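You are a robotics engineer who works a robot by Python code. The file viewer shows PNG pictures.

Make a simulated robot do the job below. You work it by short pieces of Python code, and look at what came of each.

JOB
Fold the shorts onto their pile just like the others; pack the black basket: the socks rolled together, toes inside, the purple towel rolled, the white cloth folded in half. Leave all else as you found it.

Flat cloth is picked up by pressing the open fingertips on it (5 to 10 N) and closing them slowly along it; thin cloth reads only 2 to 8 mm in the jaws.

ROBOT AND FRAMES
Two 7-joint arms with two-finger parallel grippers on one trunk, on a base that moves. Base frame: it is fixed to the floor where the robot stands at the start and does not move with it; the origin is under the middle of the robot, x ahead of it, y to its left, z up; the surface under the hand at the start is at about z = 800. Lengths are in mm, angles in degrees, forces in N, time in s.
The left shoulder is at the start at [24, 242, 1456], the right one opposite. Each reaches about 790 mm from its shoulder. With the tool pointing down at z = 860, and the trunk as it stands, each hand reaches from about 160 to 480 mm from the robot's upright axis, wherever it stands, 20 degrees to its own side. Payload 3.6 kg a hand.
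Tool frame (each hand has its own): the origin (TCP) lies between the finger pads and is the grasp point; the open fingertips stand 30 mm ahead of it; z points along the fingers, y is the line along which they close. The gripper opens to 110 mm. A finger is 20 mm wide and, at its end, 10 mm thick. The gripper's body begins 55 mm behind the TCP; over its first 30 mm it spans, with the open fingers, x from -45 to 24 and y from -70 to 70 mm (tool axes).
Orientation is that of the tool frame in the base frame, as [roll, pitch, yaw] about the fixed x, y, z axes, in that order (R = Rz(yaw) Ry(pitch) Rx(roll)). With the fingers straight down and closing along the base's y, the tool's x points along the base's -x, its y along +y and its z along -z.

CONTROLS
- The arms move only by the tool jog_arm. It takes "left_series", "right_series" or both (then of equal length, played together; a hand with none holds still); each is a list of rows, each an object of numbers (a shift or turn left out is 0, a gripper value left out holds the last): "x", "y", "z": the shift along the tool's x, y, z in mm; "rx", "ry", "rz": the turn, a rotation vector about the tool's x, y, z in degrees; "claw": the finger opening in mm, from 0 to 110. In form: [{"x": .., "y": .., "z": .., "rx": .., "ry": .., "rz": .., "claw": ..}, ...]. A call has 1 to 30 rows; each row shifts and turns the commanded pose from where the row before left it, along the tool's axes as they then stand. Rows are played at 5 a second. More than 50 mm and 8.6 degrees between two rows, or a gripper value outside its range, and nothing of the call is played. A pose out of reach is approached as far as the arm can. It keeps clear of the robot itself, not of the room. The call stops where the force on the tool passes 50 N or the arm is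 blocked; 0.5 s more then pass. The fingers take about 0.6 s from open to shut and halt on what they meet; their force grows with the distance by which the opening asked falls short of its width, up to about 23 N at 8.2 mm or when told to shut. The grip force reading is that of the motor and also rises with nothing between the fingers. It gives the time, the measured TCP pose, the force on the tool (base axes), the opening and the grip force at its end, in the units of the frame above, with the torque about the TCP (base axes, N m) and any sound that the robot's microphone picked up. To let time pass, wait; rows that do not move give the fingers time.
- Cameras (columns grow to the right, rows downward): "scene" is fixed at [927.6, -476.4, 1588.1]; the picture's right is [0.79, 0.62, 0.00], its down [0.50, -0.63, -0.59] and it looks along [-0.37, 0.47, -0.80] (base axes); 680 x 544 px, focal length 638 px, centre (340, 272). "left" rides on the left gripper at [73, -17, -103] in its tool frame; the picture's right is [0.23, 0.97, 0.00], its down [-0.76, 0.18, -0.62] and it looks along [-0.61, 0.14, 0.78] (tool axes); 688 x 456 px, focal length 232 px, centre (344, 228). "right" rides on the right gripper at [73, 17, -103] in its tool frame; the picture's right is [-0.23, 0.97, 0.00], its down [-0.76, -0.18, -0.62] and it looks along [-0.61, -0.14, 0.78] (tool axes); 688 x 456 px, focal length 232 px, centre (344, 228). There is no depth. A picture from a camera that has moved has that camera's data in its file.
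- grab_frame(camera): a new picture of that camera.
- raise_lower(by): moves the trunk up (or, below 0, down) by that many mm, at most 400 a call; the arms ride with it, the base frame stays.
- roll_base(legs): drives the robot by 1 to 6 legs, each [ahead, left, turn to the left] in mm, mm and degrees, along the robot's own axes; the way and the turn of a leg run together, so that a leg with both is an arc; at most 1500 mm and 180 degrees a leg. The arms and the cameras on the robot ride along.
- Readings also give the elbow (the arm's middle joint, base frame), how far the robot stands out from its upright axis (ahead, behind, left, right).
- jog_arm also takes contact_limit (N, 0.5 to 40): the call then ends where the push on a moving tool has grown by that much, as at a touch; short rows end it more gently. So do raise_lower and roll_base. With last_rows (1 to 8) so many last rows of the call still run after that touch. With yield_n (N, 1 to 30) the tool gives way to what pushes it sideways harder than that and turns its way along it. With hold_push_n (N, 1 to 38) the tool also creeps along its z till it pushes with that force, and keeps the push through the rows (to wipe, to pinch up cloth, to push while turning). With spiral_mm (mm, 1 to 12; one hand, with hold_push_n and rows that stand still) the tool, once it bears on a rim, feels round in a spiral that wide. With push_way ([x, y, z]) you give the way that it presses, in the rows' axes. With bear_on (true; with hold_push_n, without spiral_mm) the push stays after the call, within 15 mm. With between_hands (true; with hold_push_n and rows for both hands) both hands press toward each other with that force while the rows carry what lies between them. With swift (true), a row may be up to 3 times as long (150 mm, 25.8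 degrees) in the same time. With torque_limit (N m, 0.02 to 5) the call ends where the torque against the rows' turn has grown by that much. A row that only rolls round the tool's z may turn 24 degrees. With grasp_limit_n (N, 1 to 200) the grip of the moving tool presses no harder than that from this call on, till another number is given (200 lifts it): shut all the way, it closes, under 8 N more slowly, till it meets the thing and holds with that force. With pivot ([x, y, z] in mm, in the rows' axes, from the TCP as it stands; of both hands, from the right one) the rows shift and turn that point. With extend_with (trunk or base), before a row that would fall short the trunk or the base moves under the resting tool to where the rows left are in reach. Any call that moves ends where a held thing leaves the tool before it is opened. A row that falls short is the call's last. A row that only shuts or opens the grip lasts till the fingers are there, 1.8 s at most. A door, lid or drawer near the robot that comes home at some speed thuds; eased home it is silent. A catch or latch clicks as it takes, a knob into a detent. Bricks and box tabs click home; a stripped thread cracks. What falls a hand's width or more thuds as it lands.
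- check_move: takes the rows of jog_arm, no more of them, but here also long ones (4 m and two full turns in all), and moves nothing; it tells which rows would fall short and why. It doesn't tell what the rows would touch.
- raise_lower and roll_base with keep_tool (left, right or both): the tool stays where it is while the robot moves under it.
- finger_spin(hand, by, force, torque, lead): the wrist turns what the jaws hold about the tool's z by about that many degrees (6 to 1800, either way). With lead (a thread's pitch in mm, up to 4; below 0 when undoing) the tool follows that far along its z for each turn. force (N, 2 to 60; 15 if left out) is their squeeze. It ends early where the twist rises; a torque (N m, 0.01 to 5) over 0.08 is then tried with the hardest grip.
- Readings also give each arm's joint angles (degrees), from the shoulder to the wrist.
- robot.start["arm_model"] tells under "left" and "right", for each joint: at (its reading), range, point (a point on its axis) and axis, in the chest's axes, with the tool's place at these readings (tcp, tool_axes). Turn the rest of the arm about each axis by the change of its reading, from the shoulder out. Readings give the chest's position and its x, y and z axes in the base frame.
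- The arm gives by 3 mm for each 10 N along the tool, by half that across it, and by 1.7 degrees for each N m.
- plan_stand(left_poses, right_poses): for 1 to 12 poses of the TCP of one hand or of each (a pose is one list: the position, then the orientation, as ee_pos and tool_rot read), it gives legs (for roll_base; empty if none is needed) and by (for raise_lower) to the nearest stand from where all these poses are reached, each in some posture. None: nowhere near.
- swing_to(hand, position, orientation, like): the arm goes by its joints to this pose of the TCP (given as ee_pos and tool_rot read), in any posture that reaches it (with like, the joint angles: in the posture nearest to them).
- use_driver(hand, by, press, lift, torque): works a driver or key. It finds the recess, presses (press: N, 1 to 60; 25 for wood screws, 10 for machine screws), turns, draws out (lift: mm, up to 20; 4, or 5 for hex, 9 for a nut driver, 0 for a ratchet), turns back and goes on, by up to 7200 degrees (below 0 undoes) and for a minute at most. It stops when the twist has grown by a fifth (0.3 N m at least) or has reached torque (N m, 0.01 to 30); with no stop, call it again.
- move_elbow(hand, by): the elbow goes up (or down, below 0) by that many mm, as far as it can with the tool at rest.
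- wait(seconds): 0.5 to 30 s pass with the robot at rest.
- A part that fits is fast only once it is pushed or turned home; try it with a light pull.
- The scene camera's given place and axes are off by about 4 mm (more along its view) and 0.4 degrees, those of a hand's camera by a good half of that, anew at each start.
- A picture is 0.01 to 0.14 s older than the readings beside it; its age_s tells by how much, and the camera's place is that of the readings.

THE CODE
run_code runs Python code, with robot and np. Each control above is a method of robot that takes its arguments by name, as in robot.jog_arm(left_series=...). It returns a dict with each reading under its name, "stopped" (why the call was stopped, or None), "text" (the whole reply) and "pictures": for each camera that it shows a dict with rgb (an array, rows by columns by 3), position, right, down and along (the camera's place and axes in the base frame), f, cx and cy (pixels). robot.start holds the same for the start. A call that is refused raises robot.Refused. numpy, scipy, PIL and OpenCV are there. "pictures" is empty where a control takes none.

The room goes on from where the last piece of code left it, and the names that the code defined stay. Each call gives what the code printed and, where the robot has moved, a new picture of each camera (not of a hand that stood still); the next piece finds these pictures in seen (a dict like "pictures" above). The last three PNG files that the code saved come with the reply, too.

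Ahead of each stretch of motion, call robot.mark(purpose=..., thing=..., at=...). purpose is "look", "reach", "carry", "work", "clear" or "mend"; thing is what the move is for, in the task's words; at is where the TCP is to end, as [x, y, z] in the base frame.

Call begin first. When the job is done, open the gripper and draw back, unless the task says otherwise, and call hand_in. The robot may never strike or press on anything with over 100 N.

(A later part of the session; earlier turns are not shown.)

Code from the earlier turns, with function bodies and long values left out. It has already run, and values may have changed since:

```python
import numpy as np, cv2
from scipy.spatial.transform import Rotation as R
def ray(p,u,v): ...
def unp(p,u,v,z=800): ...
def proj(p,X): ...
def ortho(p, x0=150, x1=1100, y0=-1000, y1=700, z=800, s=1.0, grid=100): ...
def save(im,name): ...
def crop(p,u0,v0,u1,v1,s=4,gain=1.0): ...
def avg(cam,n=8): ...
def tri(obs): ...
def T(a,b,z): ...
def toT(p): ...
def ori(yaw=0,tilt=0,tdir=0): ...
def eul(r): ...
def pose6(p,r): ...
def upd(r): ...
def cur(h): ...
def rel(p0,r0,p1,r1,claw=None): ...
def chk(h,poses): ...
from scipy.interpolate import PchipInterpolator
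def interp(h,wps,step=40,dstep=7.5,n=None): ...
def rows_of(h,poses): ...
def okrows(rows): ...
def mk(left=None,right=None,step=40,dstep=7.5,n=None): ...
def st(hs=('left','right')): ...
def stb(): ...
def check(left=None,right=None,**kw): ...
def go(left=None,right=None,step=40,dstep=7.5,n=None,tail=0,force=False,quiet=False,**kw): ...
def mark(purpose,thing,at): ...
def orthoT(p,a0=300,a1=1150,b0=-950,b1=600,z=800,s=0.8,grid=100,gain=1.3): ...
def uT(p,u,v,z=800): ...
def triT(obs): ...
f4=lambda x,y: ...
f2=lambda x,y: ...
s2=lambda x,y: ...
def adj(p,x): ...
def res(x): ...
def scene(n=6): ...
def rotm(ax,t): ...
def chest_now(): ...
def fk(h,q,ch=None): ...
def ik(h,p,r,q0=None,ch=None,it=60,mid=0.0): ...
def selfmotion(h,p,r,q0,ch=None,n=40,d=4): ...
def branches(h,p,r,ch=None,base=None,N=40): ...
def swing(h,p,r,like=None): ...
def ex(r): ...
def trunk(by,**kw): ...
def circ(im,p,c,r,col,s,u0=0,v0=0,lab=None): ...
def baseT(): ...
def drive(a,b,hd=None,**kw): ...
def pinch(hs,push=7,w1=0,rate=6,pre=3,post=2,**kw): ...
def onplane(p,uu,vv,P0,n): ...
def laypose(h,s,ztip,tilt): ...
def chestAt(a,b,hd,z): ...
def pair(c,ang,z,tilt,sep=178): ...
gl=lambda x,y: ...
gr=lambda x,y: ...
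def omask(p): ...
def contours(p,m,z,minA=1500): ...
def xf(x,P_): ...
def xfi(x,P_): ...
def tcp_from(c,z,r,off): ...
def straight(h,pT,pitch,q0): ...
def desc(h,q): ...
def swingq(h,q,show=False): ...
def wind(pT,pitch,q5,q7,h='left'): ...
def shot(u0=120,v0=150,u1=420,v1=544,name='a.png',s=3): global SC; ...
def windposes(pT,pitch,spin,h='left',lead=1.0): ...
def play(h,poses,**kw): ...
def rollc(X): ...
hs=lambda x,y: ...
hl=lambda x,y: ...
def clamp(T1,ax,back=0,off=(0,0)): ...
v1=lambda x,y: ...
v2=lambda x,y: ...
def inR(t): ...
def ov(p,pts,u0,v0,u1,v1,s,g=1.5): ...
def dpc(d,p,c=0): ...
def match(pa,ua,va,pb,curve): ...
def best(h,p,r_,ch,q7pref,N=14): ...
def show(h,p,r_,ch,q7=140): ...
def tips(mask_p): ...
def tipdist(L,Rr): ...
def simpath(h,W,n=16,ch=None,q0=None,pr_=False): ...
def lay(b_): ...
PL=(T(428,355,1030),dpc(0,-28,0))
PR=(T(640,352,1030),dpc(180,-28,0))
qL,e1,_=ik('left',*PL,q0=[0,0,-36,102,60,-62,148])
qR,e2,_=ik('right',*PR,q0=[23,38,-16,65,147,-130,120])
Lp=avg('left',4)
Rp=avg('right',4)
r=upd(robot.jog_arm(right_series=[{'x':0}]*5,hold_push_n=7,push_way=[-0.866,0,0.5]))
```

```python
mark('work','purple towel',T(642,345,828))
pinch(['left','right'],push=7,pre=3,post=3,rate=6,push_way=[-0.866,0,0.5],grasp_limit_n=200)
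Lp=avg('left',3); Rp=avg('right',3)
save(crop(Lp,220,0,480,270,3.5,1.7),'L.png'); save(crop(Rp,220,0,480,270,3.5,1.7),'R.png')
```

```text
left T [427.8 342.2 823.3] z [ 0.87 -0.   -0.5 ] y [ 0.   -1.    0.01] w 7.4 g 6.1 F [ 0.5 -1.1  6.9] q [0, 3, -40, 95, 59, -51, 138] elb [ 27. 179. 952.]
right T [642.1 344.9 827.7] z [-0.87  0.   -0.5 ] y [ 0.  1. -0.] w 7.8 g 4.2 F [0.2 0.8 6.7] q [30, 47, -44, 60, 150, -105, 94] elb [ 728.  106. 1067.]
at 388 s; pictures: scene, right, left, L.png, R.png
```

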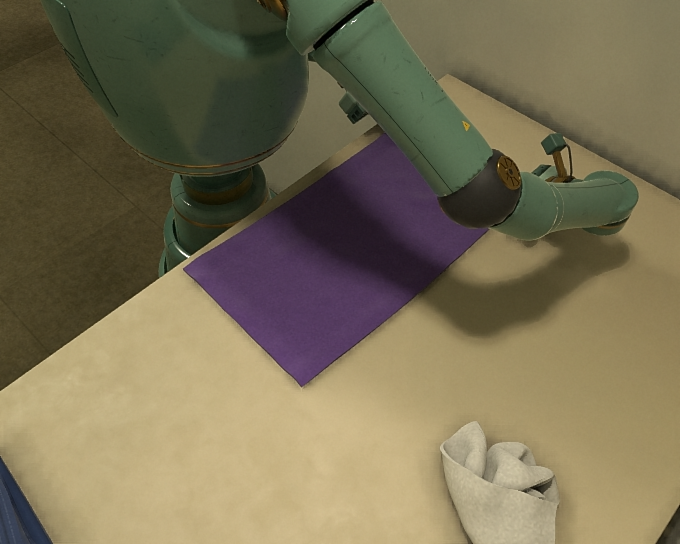

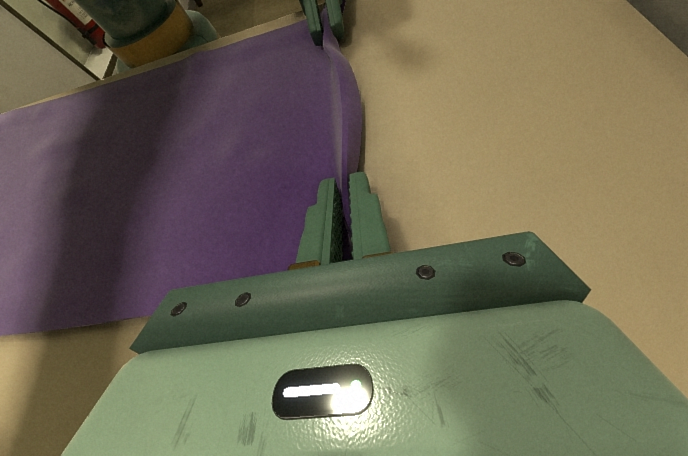

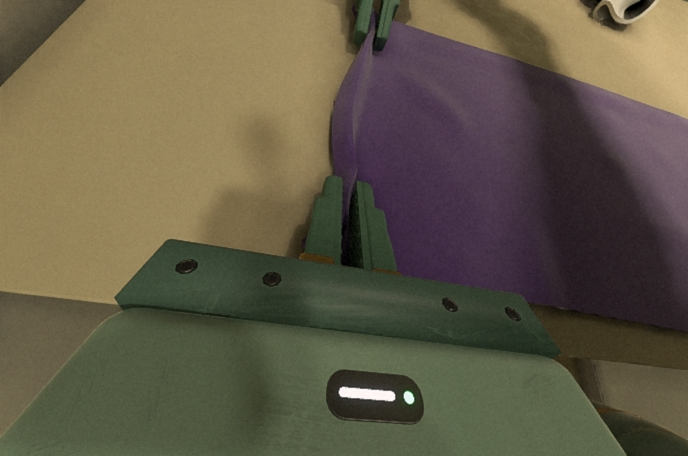

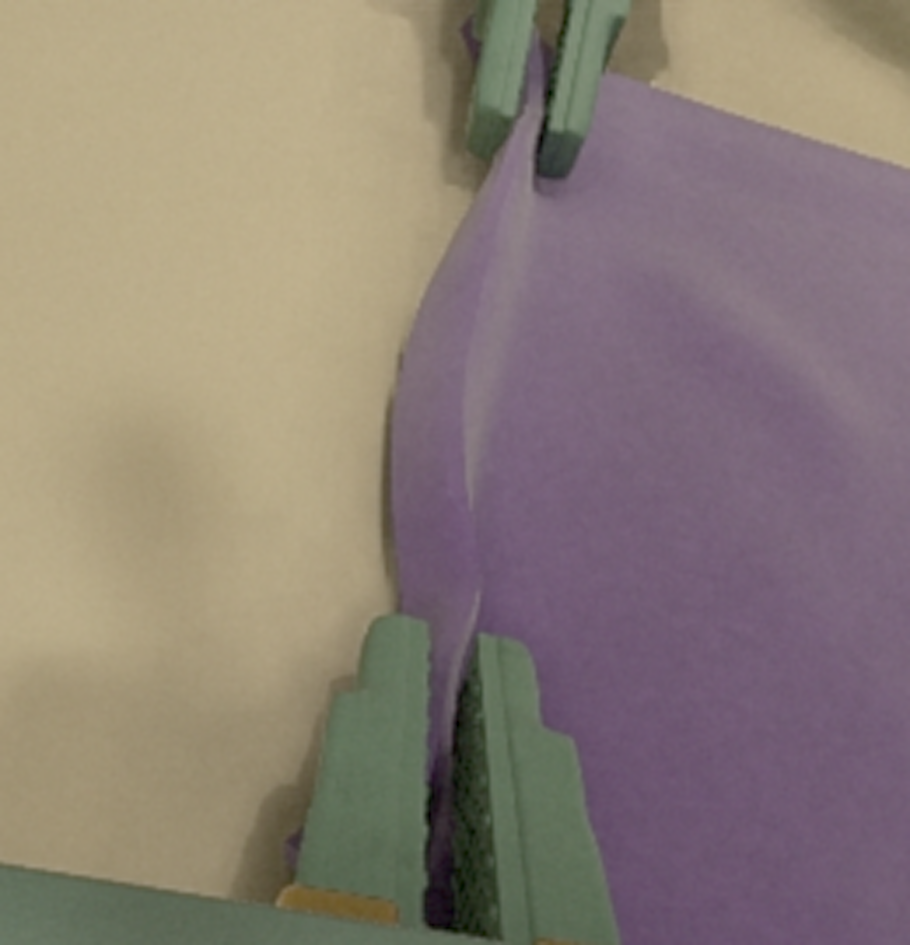

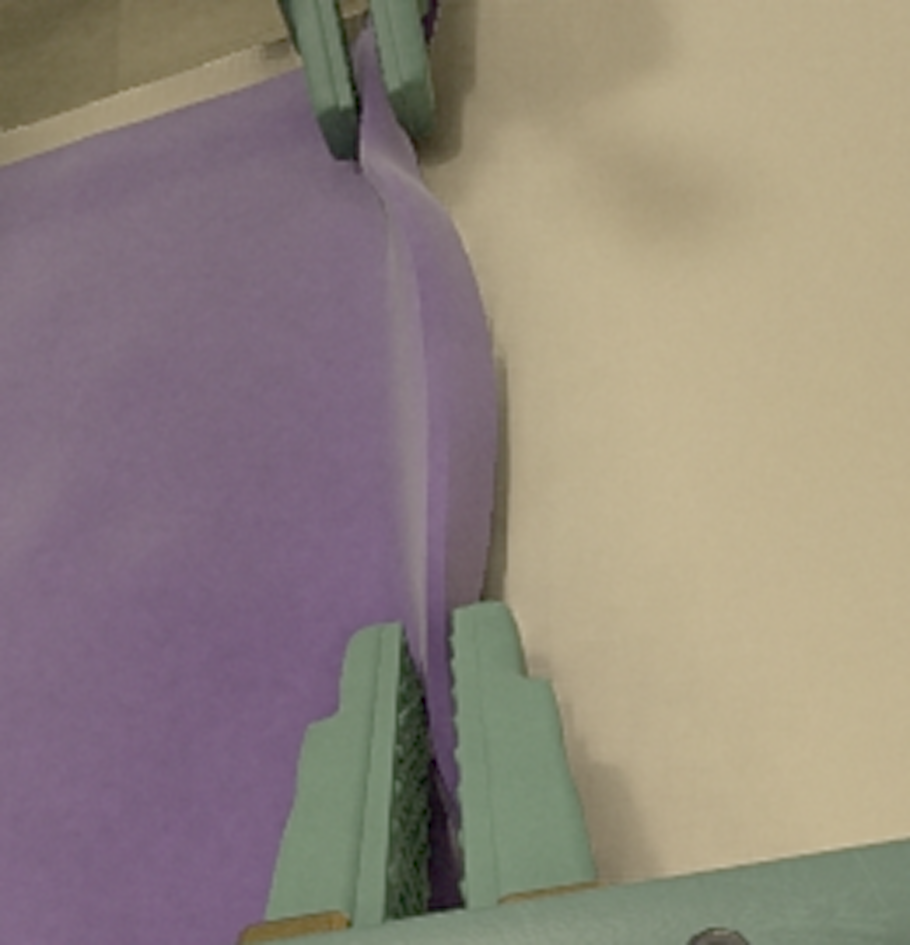

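```python
r=upd(robot.jog_arm(left_series=[{'claw':0},{'x':0}],right_series=[{'claw':0},{'x':0}],grasp_limit_n=20)); print(r['text'][:100]); ex(r); st(['left','right'])
```

```text
clock: 389.1
left_ee_pos: [460.8, 295.7, 823.4]
left_tool_rot: [179.9, -60.3, -5.6]
left_wrist_force
left T [427.7 341.9 823.4] z [ 0.87  0.   -0.5 ] y [ 0. -1.  0.] w 4.8 g 23.1 F [1.  0.4 7.6] q [0, 3, -40, 95, 58, -51, 138] elb [ 27. 178. 952.]
right T [642.2 345.1 827.7] z [-0.87  0.01 -0.49] y [0.01 1.   0.  ] w 4.8 g 23.1 F [0.1 0.3 7.9] q [30, 47, -44, 60, 151, -105, 93] elb [ 728.  107. 1066.]
at 389 s; pictures: scene, right
```

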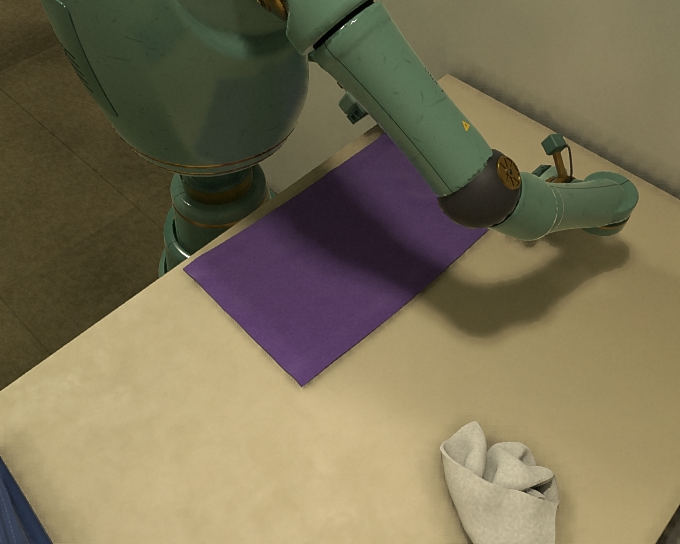

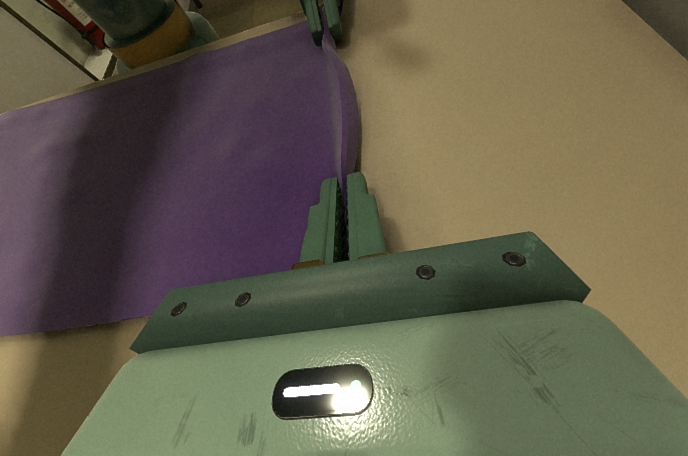

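```python
BODY=np.array([[x,y,z] for x in(-45,24) for y in(-70,70) for z in(-55,-85)]+[[x,y,-115] for x in(-45,40) for y in(-65,65)]+[[x,y,z] for x in(55,95) for y in(-37,37) for z in(-85,-120)])
def clear(p,r_): return (p+r_.apply(BODY))[:,2].min()
def windpath(h,Stot,zend=826,gend=35,b0=None,db=(-33,-53,-30),zmid=868,gmid=17):
    p0,r0=cur(h); tip=toT(p0+r0.apply([0,0,24])); sg=1 if h=='left' else -1; d_=0 if h=='left' else 180; dz=-2 if h=='left' else 2
    ks=[0,55,Stot-70,Stot]; out=[]
    fz=PchipInterpolator([0,25,55,Stot-70,Stot-30,Stot],[tip[2],tip[2]+28,zmid+dz,zmid+dz,zend+dz+16,zend+dz])
    fg=PchipInterpolator(ks,[30,gmid,gmid,gend]); fb=PchipInterpolator(ks,tip[1]+np.array([0,*db]))
    for s_ in np.linspace(0,Stot,int(np.ceil(Stot/7.7))+1)[1:]:
        r_=dpc(d_,-float(fg(s_)),0)*R.from_euler('z',sg*s_,degrees=True)
        out.append((T(tip[0]-sg*2*min(1,s_/50),float(fb(s_)),float(fz(s_)))-r_.apply([0,0,24]),r_,None))
    return out
for Stot in (275,290,305,320):
    WL=windpath('left',Stot); WR=windpath('right',Stot)
    t=robot.check_move(left_series=rows_of('left',WL[1::2]+WL[-1:]),right_series=rows_of('right',WR[1::2]+WR[-1:]))['text']
    print(Stot,len(WL),okrows(rows_of('left',WL)),round(min(clear(p_,r_) for p_,r_,_ in WR)),t[:330])
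print([round(clear(p_,r_)) for p_,r_,_ in WR])
```

```text
275 36 True 804 every row is in reach
290 38 True 804 every row is in reach
305 40 True 804 every row is in reach
320 42 True 802 right hand would fall short: row 21, 22 (row 21: joint 6, 7 at its end (1 is at the shoulder); short by 4.0 mm and 7.0 degrees; another posture of the arm reaches the last pose; with extend_with the robot looks for a place from which the rows are in reach)
[814, 812, 809, 808, 810, 812, 814, 814, 815, 818, 822, 826, 823, 822, 823, 824, 817, 811, 807, 805, 804, 806, 808, 809, 806, 805, 805, 807, 810, 815, 822, 823, 822, 821, 820, 815, 808, 803, 802, 803, 805, 808]
at 389 s; pictures: scene
```

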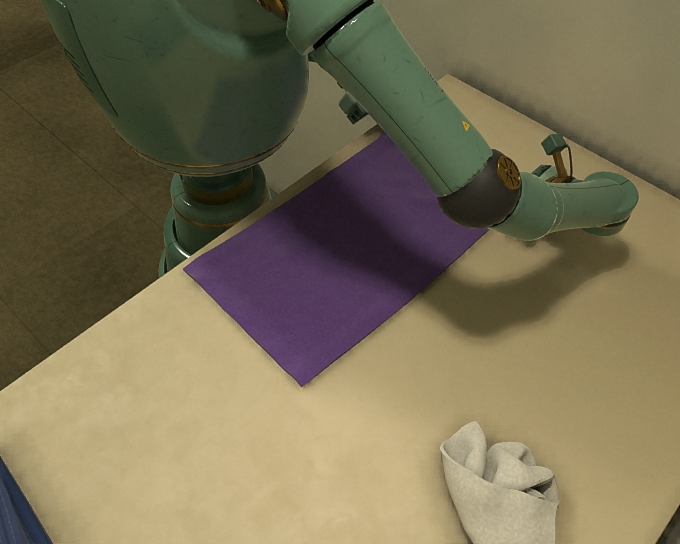

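```python
def windpath(h,Stot,zend=834,gend=36,db=(-40,-60,-30),zmid=886,gmid=16):
    p0,r0=cur(h); tip=toT(p0+r0.apply([0,0,24])); sg=1 if h=='left' else -1; d_=0 if h=='left' else 180; dz=-2 if h=='left' else 2
    ks=[0,60,Stot-70,Stot]; out=[]
    fz=PchipInterpolator([0,25,60,Stot-70,Stot-30,Stot],[tip[2],tip[2]+40,zmid+dz,zmid+dz,zend+dz+22,zend+dz])
    fg=PchipInterpolator(ks,[30,gmid,gmid,gend]); fb=PchipInterpolator(ks,tip[1]+np.array([0,*db]))
    for s_ in np.linspace(0,Stot,int(np.ceil(Stot/7.7))+1)[1:]:
        r_=dpc(d_,-float(fg(s_)),0)*R.from_euler('z',sg*s_,degrees=True)
        out.append((T(tip[0]-sg*2*min(1,s_/50),float(fb(s_)),float(fz(s_)))-r_.apply([0,0,24]),r_,None))
    return out
WL=windpath('left',303); WR=windpath('right',303)
print([round(clear(p_,r_)) for p_,r_,_ in WR])
t=robot.check_move(left_series=rows_of('left',WL[1::2]),right_series=rows_of('right',WR[1::2]))['text']; print(t)
def play2(WL,WR,**kw):
    a_,b_=rows_of('left',WL),rows_of('right',WR); assert okrows(a_) and okrows(b_)
    t=robot.check_move(left_series=a_[:30],right_series=b_[:30])['text']
    if 'every row' not in t: print(t); raise RuntimeError('reach')
    for i in range(0,len(a_),30):
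        r=upd(robot.jog_arm(left_series=a_[i:i+30],right_series=b_[i:i+30],**kw)); ex(r)
        if r['stopped']: break
    st(['left','right']); return r
assert 'every row' in t
mark('work','purple towel',WR[-1][0])
play2(WL[:27],WR[:27])
```

```text
[819, 820, 821, 821, 823, 826, 829, 830, 831, 834, 838, 842, 840, 839, 839, 840, 833, 827, 823, 821, 820, 821, 824, 826, 822, 820, 820, 822, 825, 830, 836, 837, 833, 830, 828, 825, 820, 817, 816, 815]
every row is in reach
left T [423.3 283.1 887.3] z [ 0.96 -0.01 -0.28] y [0.12 0.91 0.4 ] w 4.2 g 22.4 F [ 2.2 -0.3 -0.3] q [24, 24, -83, 108, 0, -17, 7] elb [-44. 308. 986.]
right T [645.8 285.9 891.6] z [-0.96 -0.01 -0.28] y [ 0.12 -0.91 -0.39] w 4.0 g 21.6 F [-2.8 -0.5  0.7] q [8, 40, -3, 72, 164, -142, -79] elb [ 695.   42. 1027.]
at 395 s; pictures: scene, right, left
```

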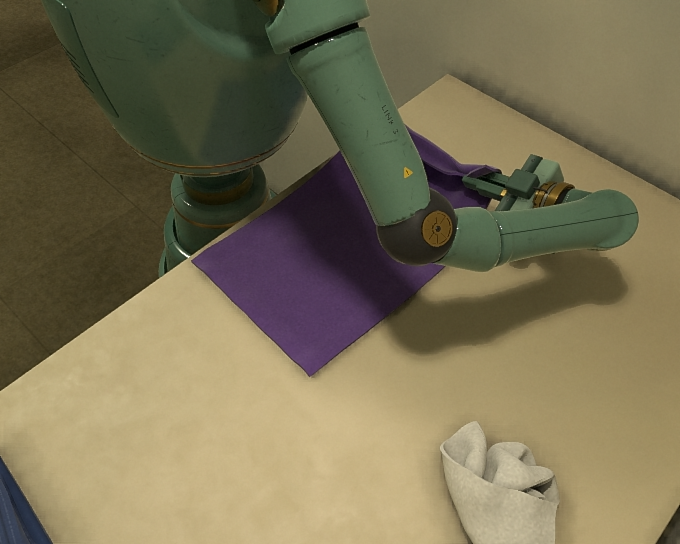

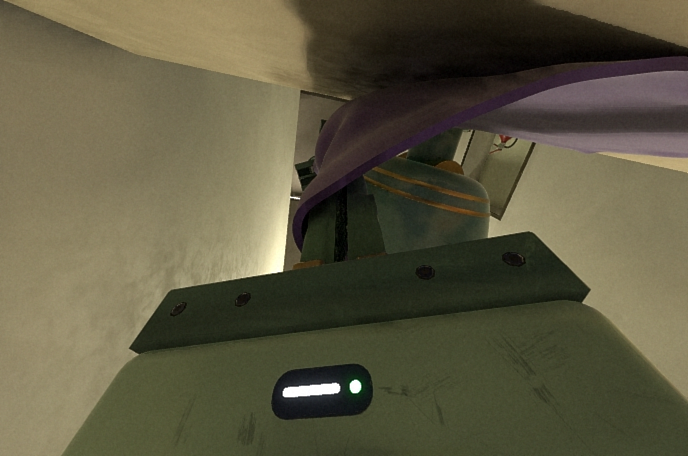

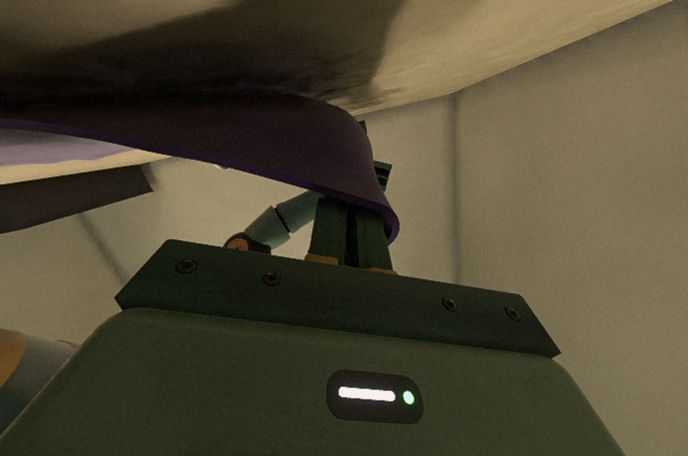

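```python
SC=scene(3); save(crop(SC,380,110,540,230,6,1.7),'S0.png')
play2(WL[27:],WR[27:])
SC=scene(3); Lp=avg('left',3); Rp=avg('right',3)
save(crop(SC,370,100,530,220,6,1.7),'S.png'); save(crop(Rp,150,0,550,280,2.5,1.9),'R.png')
```

```text
left T [427.7 312.6 845.5] z [ 0.81  0.   -0.59] y [ 0.49 -0.55  0.68] w 4.0 g 22.2 F [ 4.  -0.4  0.1] q [63, 13, -121, 104, -3, -38, -35] elb [  51.  442. 1090.]
right T [642.1 314.8 849.8] z [-0.81  0.01 -0.59] y [ 0.5   0.55 -0.67] w 4.0 g 21.8 F [-3.9  0.2  0.4] q [10, 25, 12, 79, 136, -152, -169] elb [638.  72. 988.]
at 398 s; pictures: scene, right, left, S0.png, S.png, R.png
```

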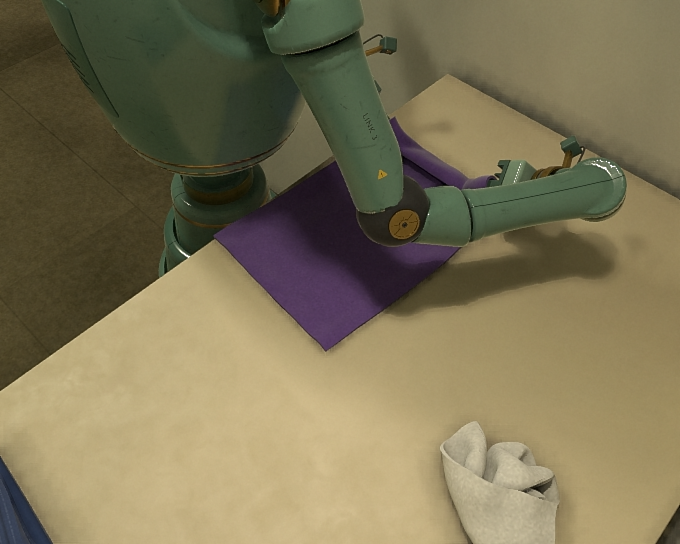

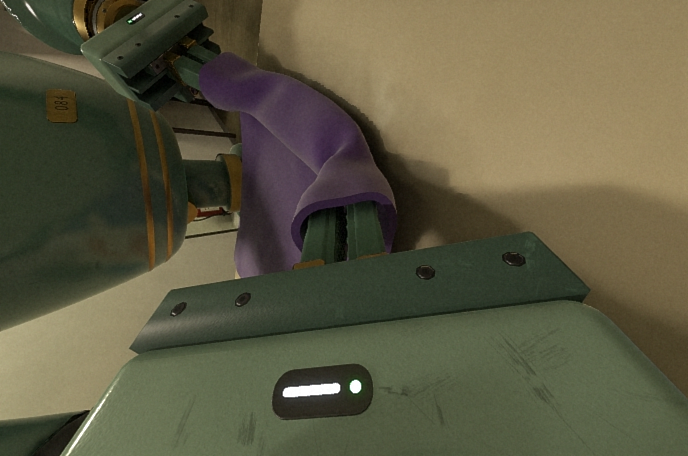

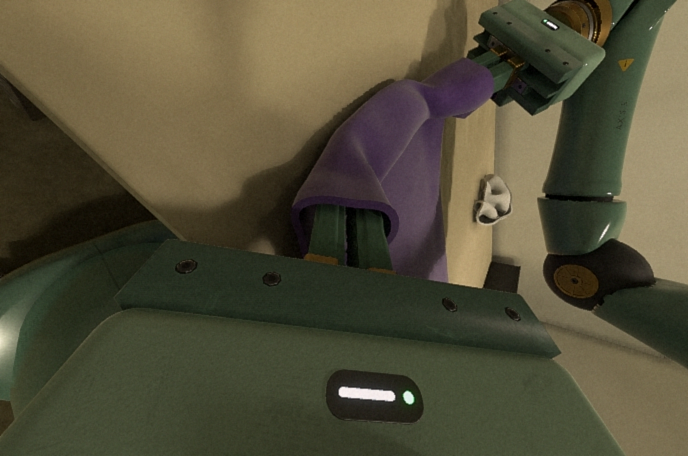

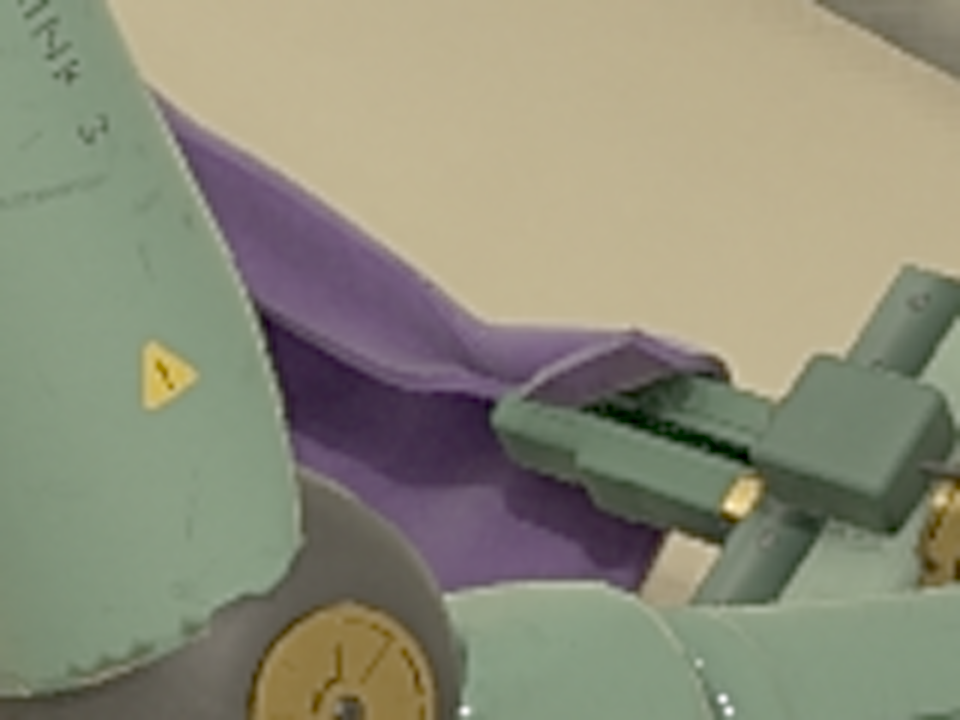

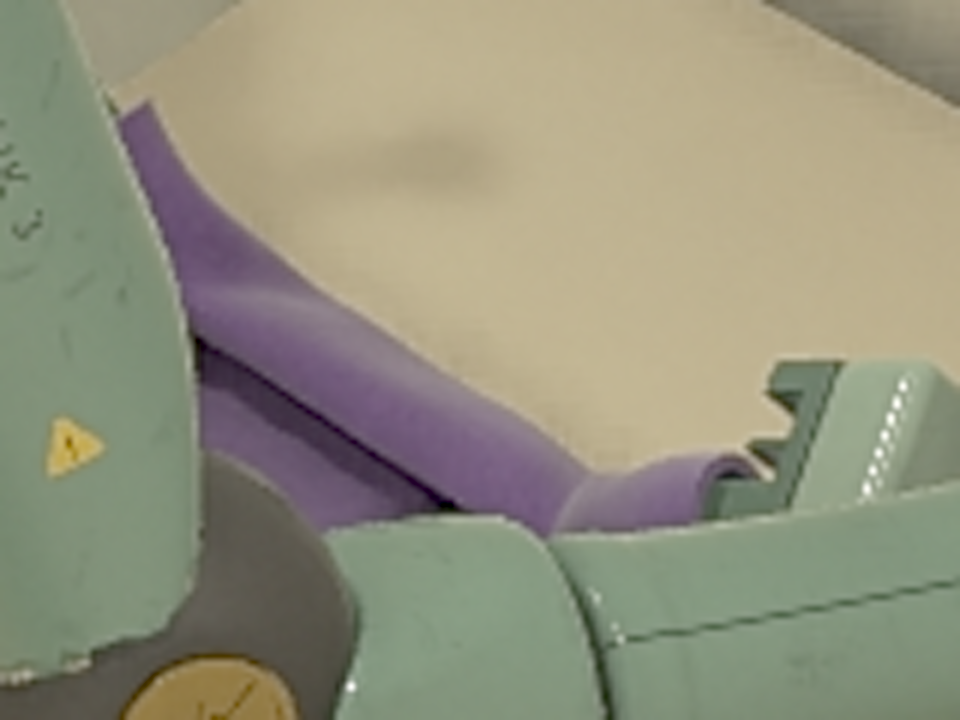

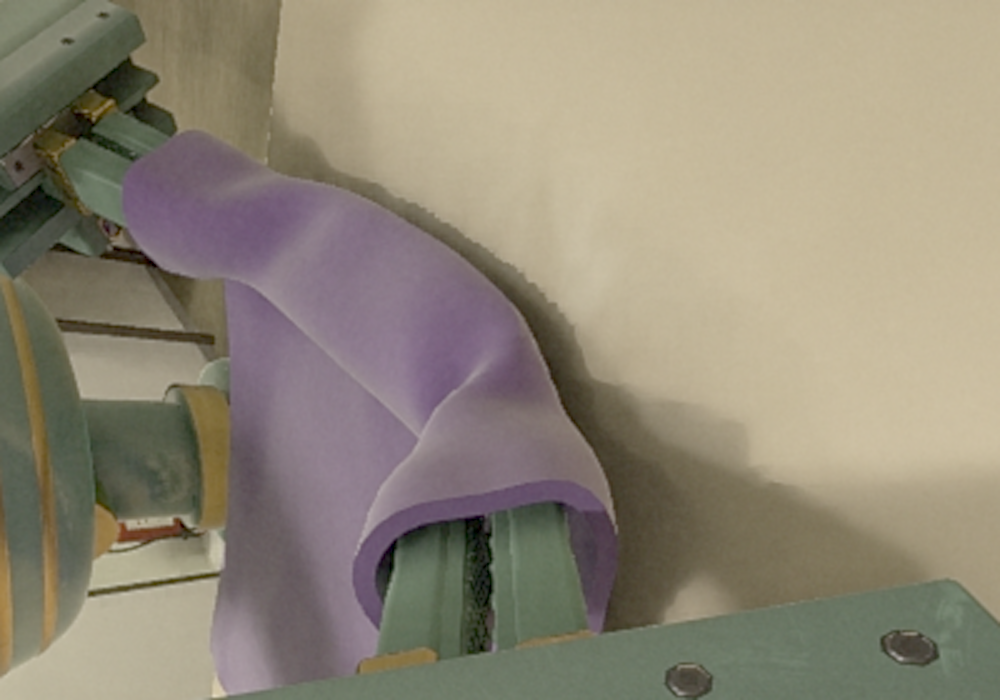

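```python
def tipT(h):
    p_,r_=cur(h); return toT(p_+r_.apply([0,0,24]))
def wp(h,a_,b_,z_,g_,s_,claw=None):
    sg=1 if h=='left' else -1; r_=dpc(0 if h=='left' else 180,-g_,0)*R.from_euler('z',sg*s_,degrees=True)
    return (T(a_,b_,z_)-r_.apply([0,0,24]),r_,claw)
tl,tr=tipT('left'),tipT('right'); print(tl.round(),tr.round())
mark('clear','purple towel',wp('right',700,tr[1],868,32,280)[0])
go(left=[wp('left',tl[0]+2,tl[1],826,33,303)],right=[wp('right',tr[0]-2,tr[1],834,36,290)],n=3,quiet=True)
r=upd(robot.jog_arm(right_series=[{'claw':12},{'x':0}])); ex(r)
W=[wp('right',tr[0]+6,tr[1],836,36,277),wp('right',tr[0]+40,tr[1],848,34,275),wp('right',705,tr[1],868,32,275)]
print([round(clear(p_,r_)) for p_,r_,_ in W])
go(right=W,step=14)
st(['left'])
Lp=avg('left',3); Rp=avg('right',3); save(crop(Rp,150,0,550,280,2.5,1.9),'R.png'); save(crop(Lp,250,0,550,280,3,1.9),'L.png')
```

```text
[447. 313. 831.] [623. 315. 836.]
["left joints allow a turn about the tool's z of: [180.0, -270.0]", "right joints allow a turn about the tool's z of: [360.0, -20.0]"]
[822, 831, 847]
["right joints allow a turn about the tool's z of: [350.0, -30.0]"]
right T [725.6 315.9 881. ] z [-0.85 -0.   -0.53] y [ 0.53  0.09 -0.84] w 12.0 g 0.1 F [-0.7  0.1  0.9] q [22, 40, -1, 59, 151, -150, -150] elb [ 712.   93. 1045.]
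left T [428.4 311.7 838.7] z [ 0.84 -0.   -0.55] y [ 0.46 -0.54  0.7 ] w 4.0 g 21.1 F [ 0.1 -0.3  0.2] q [60, 14, -119, 102, -10, -35, -35] elb [  41.  432. 1075.]
at 402 s; pictures: scene, right, left, R.png, L.png
```

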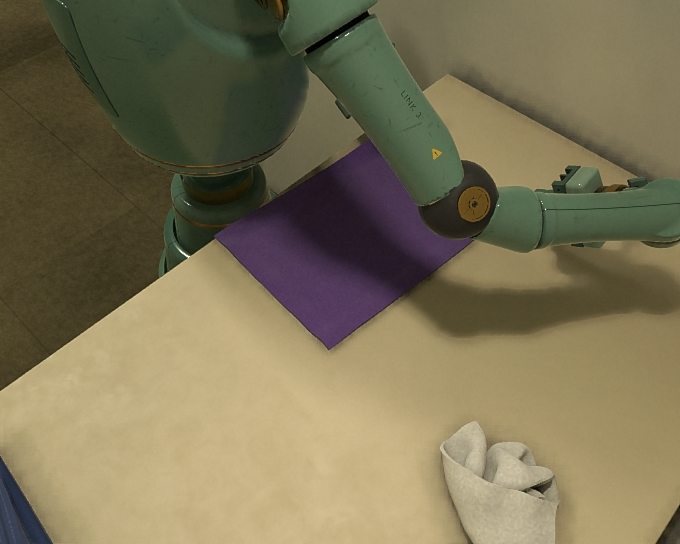

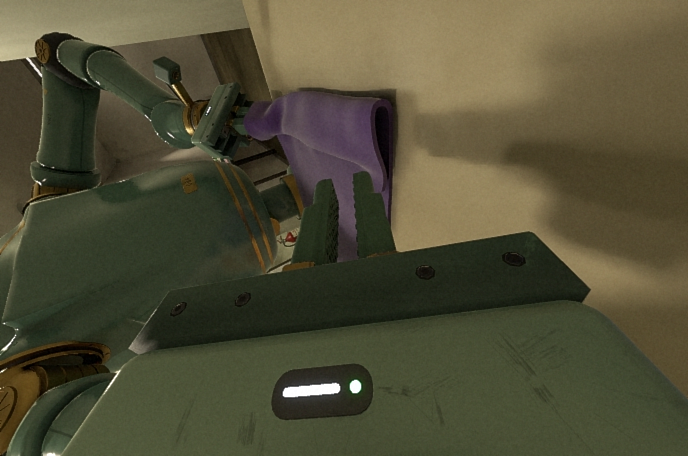

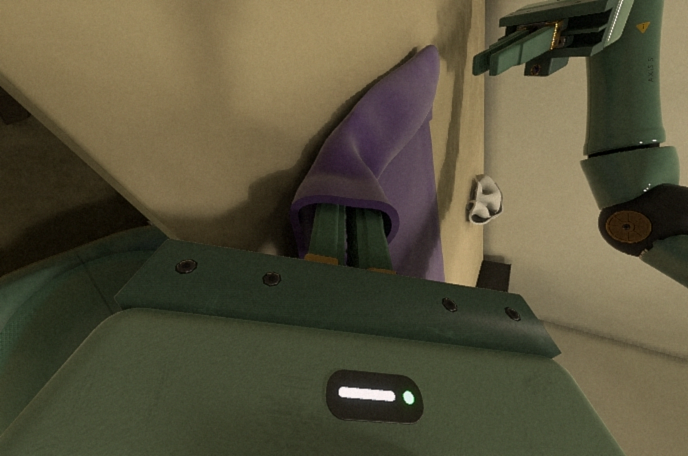

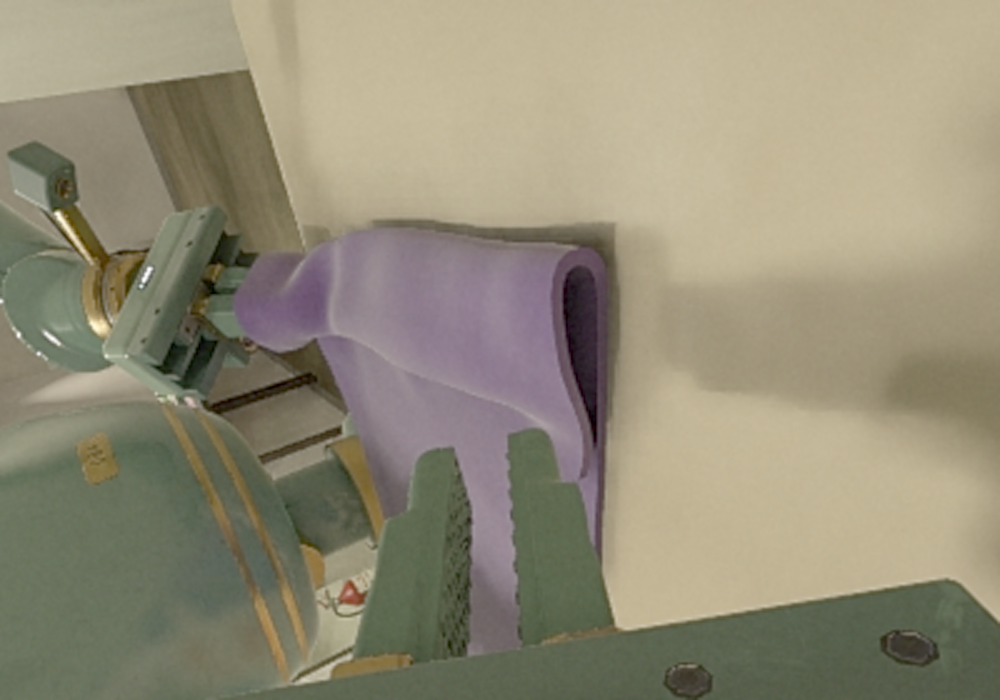

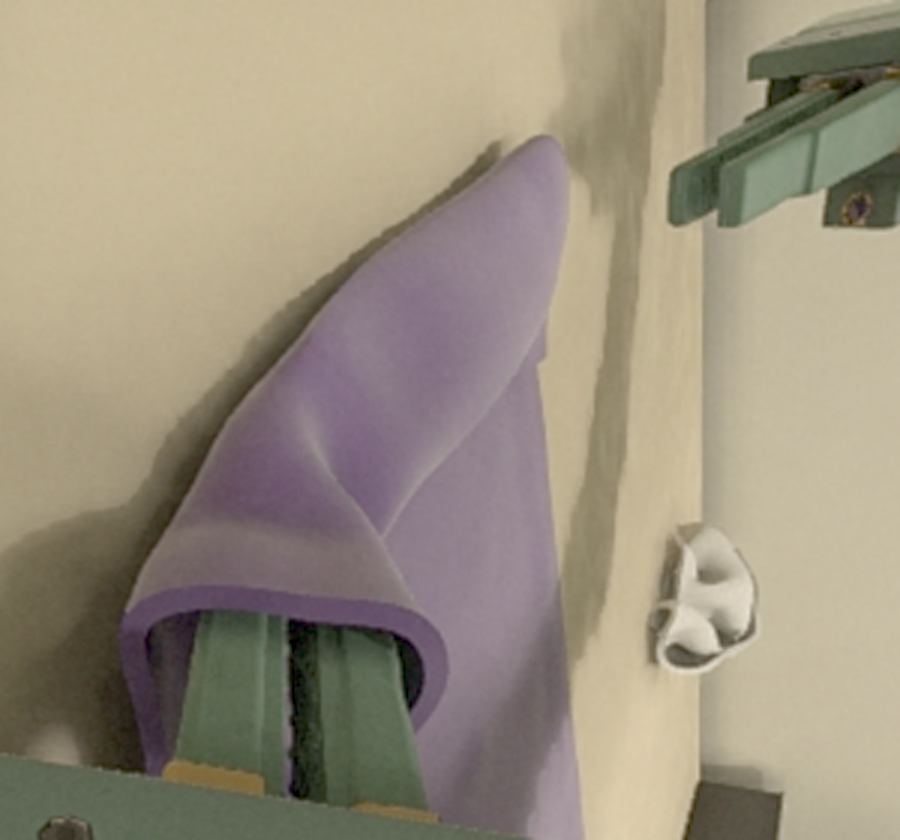

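```python
mark('reach','purple towel',wp('right',690,318,862,30,0)[0])
rows=[{'rz':22.9,'claw':float(c)} for c in np.linspace(15,80,12)]
print(robot.check_move(right_series=rows)['text'])
r=upd(robot.jog_arm(right_series=rows)); ex(r); st(['right'])
Rp=avg('right',4); Lp=avg('left',3); save(crop(Rp,200,0,500,280,3.5,1.9),'R.png'); save(orthoT(Rp,380,720,200,420,812,3,50),'OR.png')
```

```text
every row is in reach
right T [725.5 315.6 880.6] z [-0.85 -0.01 -0.53] y [-0.  1. -0.] w 80.0 g 0.1 F [-0.9  0.2  0.7] q [36, 58, -52, 58, 163, -114, 94] elb [ 766.   92. 1118.]
at 405 s; pictures: scene, right, R.png, OR.png
```

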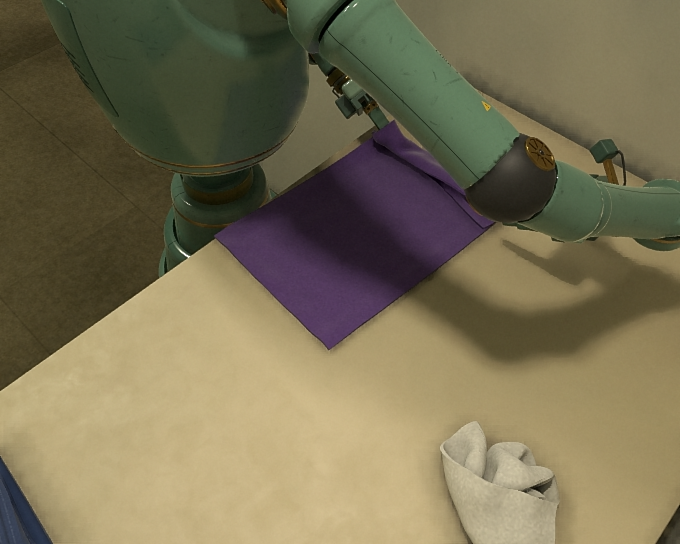

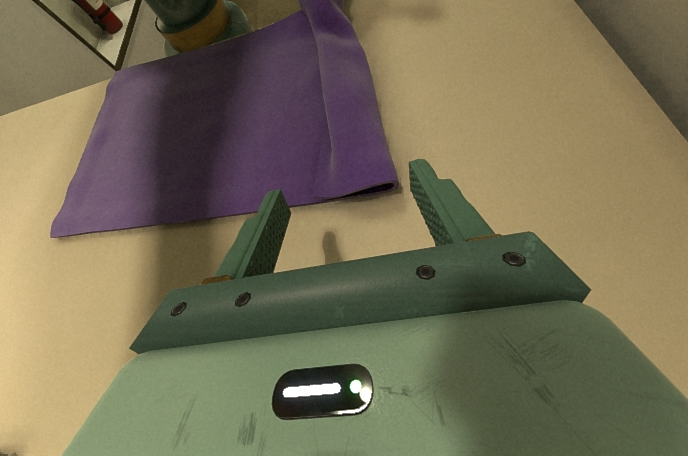

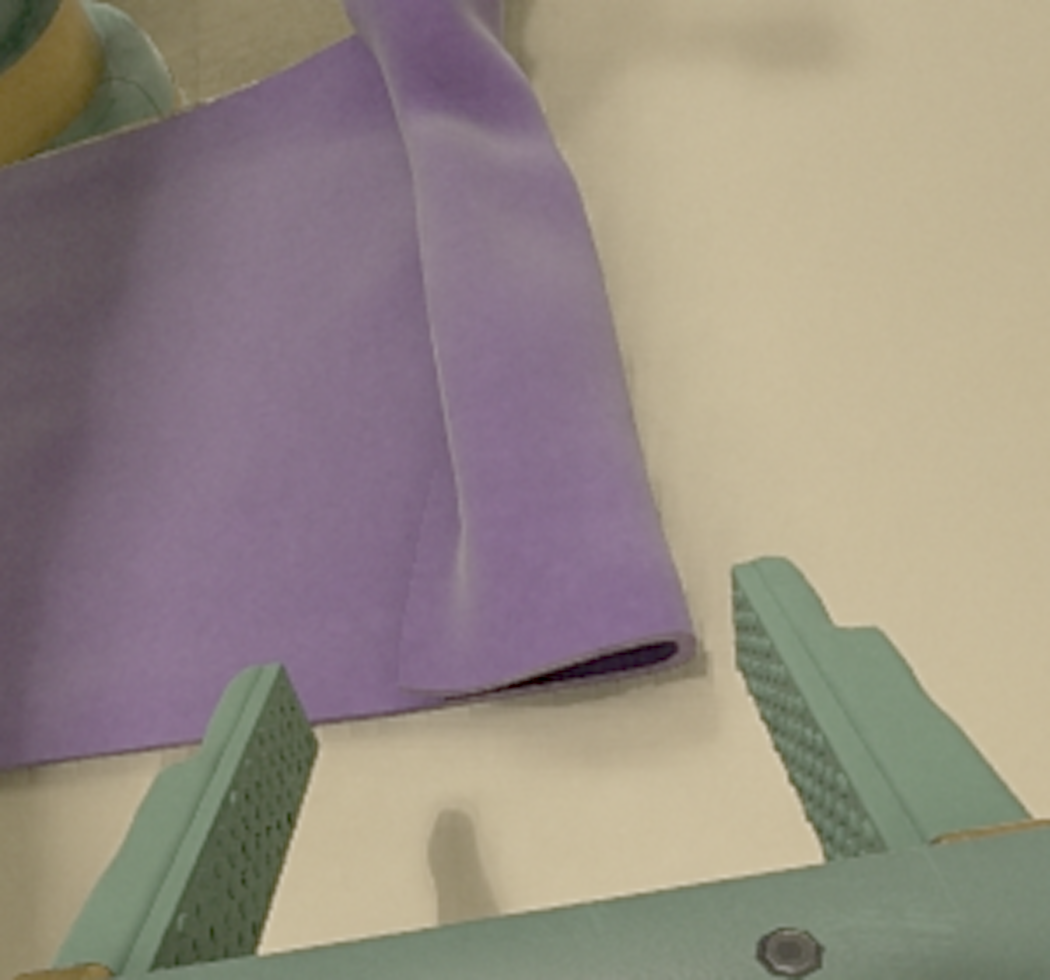

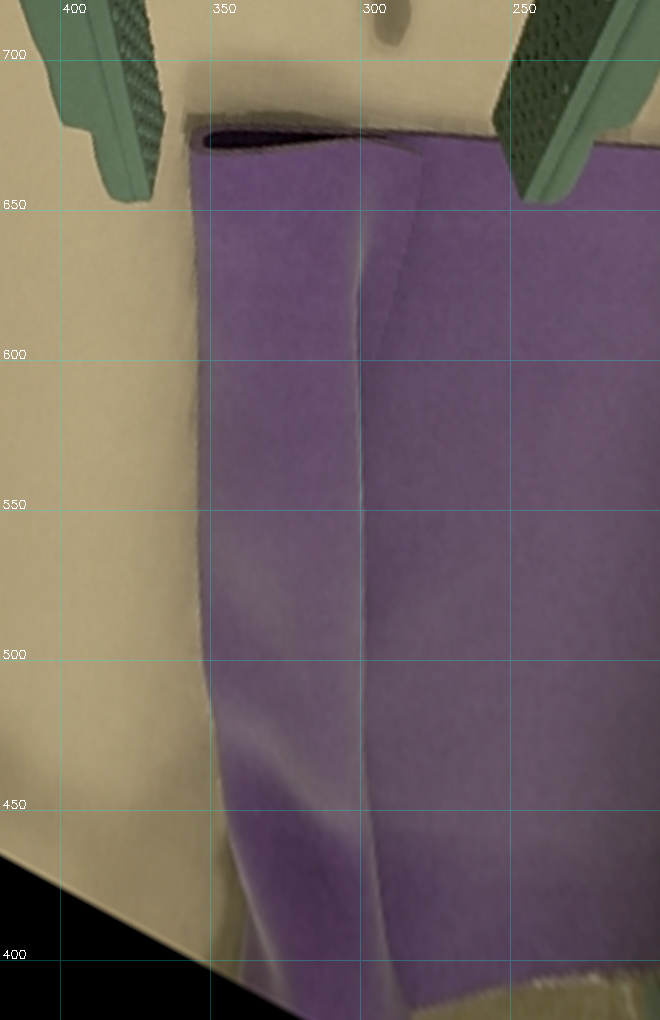

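```python
zt=831-12   # height of the point 24 mm ahead of the TCP
mark('reach','purple towel',wp('right',624,324,zt,30,0)[0])
go(right=[wp('right',650,324,848,30,0,76),wp('right',624,324,zt+8,30,0,76)],step=25,quiet=True)
go(right=[wp('right',624,324,zt,30,0,76)],n=2,contact_limit=5)
mark('work','purple towel',wp('right',624,313,zt,30,0)[0])
Ws=[wp('right',624,324-11*f,zt,30,0,max(0,76*(1-f))) for f in np.linspace(0,1,10)[1:]]
r=upd(robot.jog_arm(right_series=rows_of('right',Ws)+[{'x':0}]*2)); ex(r); st(['left','right'])
Rp=avg('right',4); Lp=avg('left',3); save(crop(Rp,200,0,500,280,3.5,1.9),'R.png'); save(crop(Lp,250,0,550,280,3,1.9),'L.png')
```

```text
["right joints allow a turn about the tool's z of: [90.0, -310.0]"]
["right joints allow a turn about the tool's z of: [90.0, -300.0]"]
right T [645.6 324.  830.4] z [-0.87  0.   -0.5 ] y [0. 1. 0.] w 77.0 g 0.0 F [-0.9 -0.1  1.3] q [29, 53, -51, 65, 154, -98, 89] elb [ 745.   90. 1084.]
left T [428.4 311.7 838.7] z [ 0.84 -0.   -0.55] y [ 0.46 -0.54  0.7 ] w 4.0 g 21.3 F [ 0.5 -0.2  0.4] q [60, 14, -119, 102, -10, -35, -35] elb [  41.  432. 1075.]
right T [644.7 313.2 831.5] z [-0.87  0.   -0.5 ] y [ 0.    1.   -0.01] w 6.0 g 21.3 F [-1.4 -0.3  1.3] q [28, 54, -51, 67, 155, -98, 89] elb [ 749.   80. 1088.]
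at 409 s; pictures: scene, right, R.png, L.png
```

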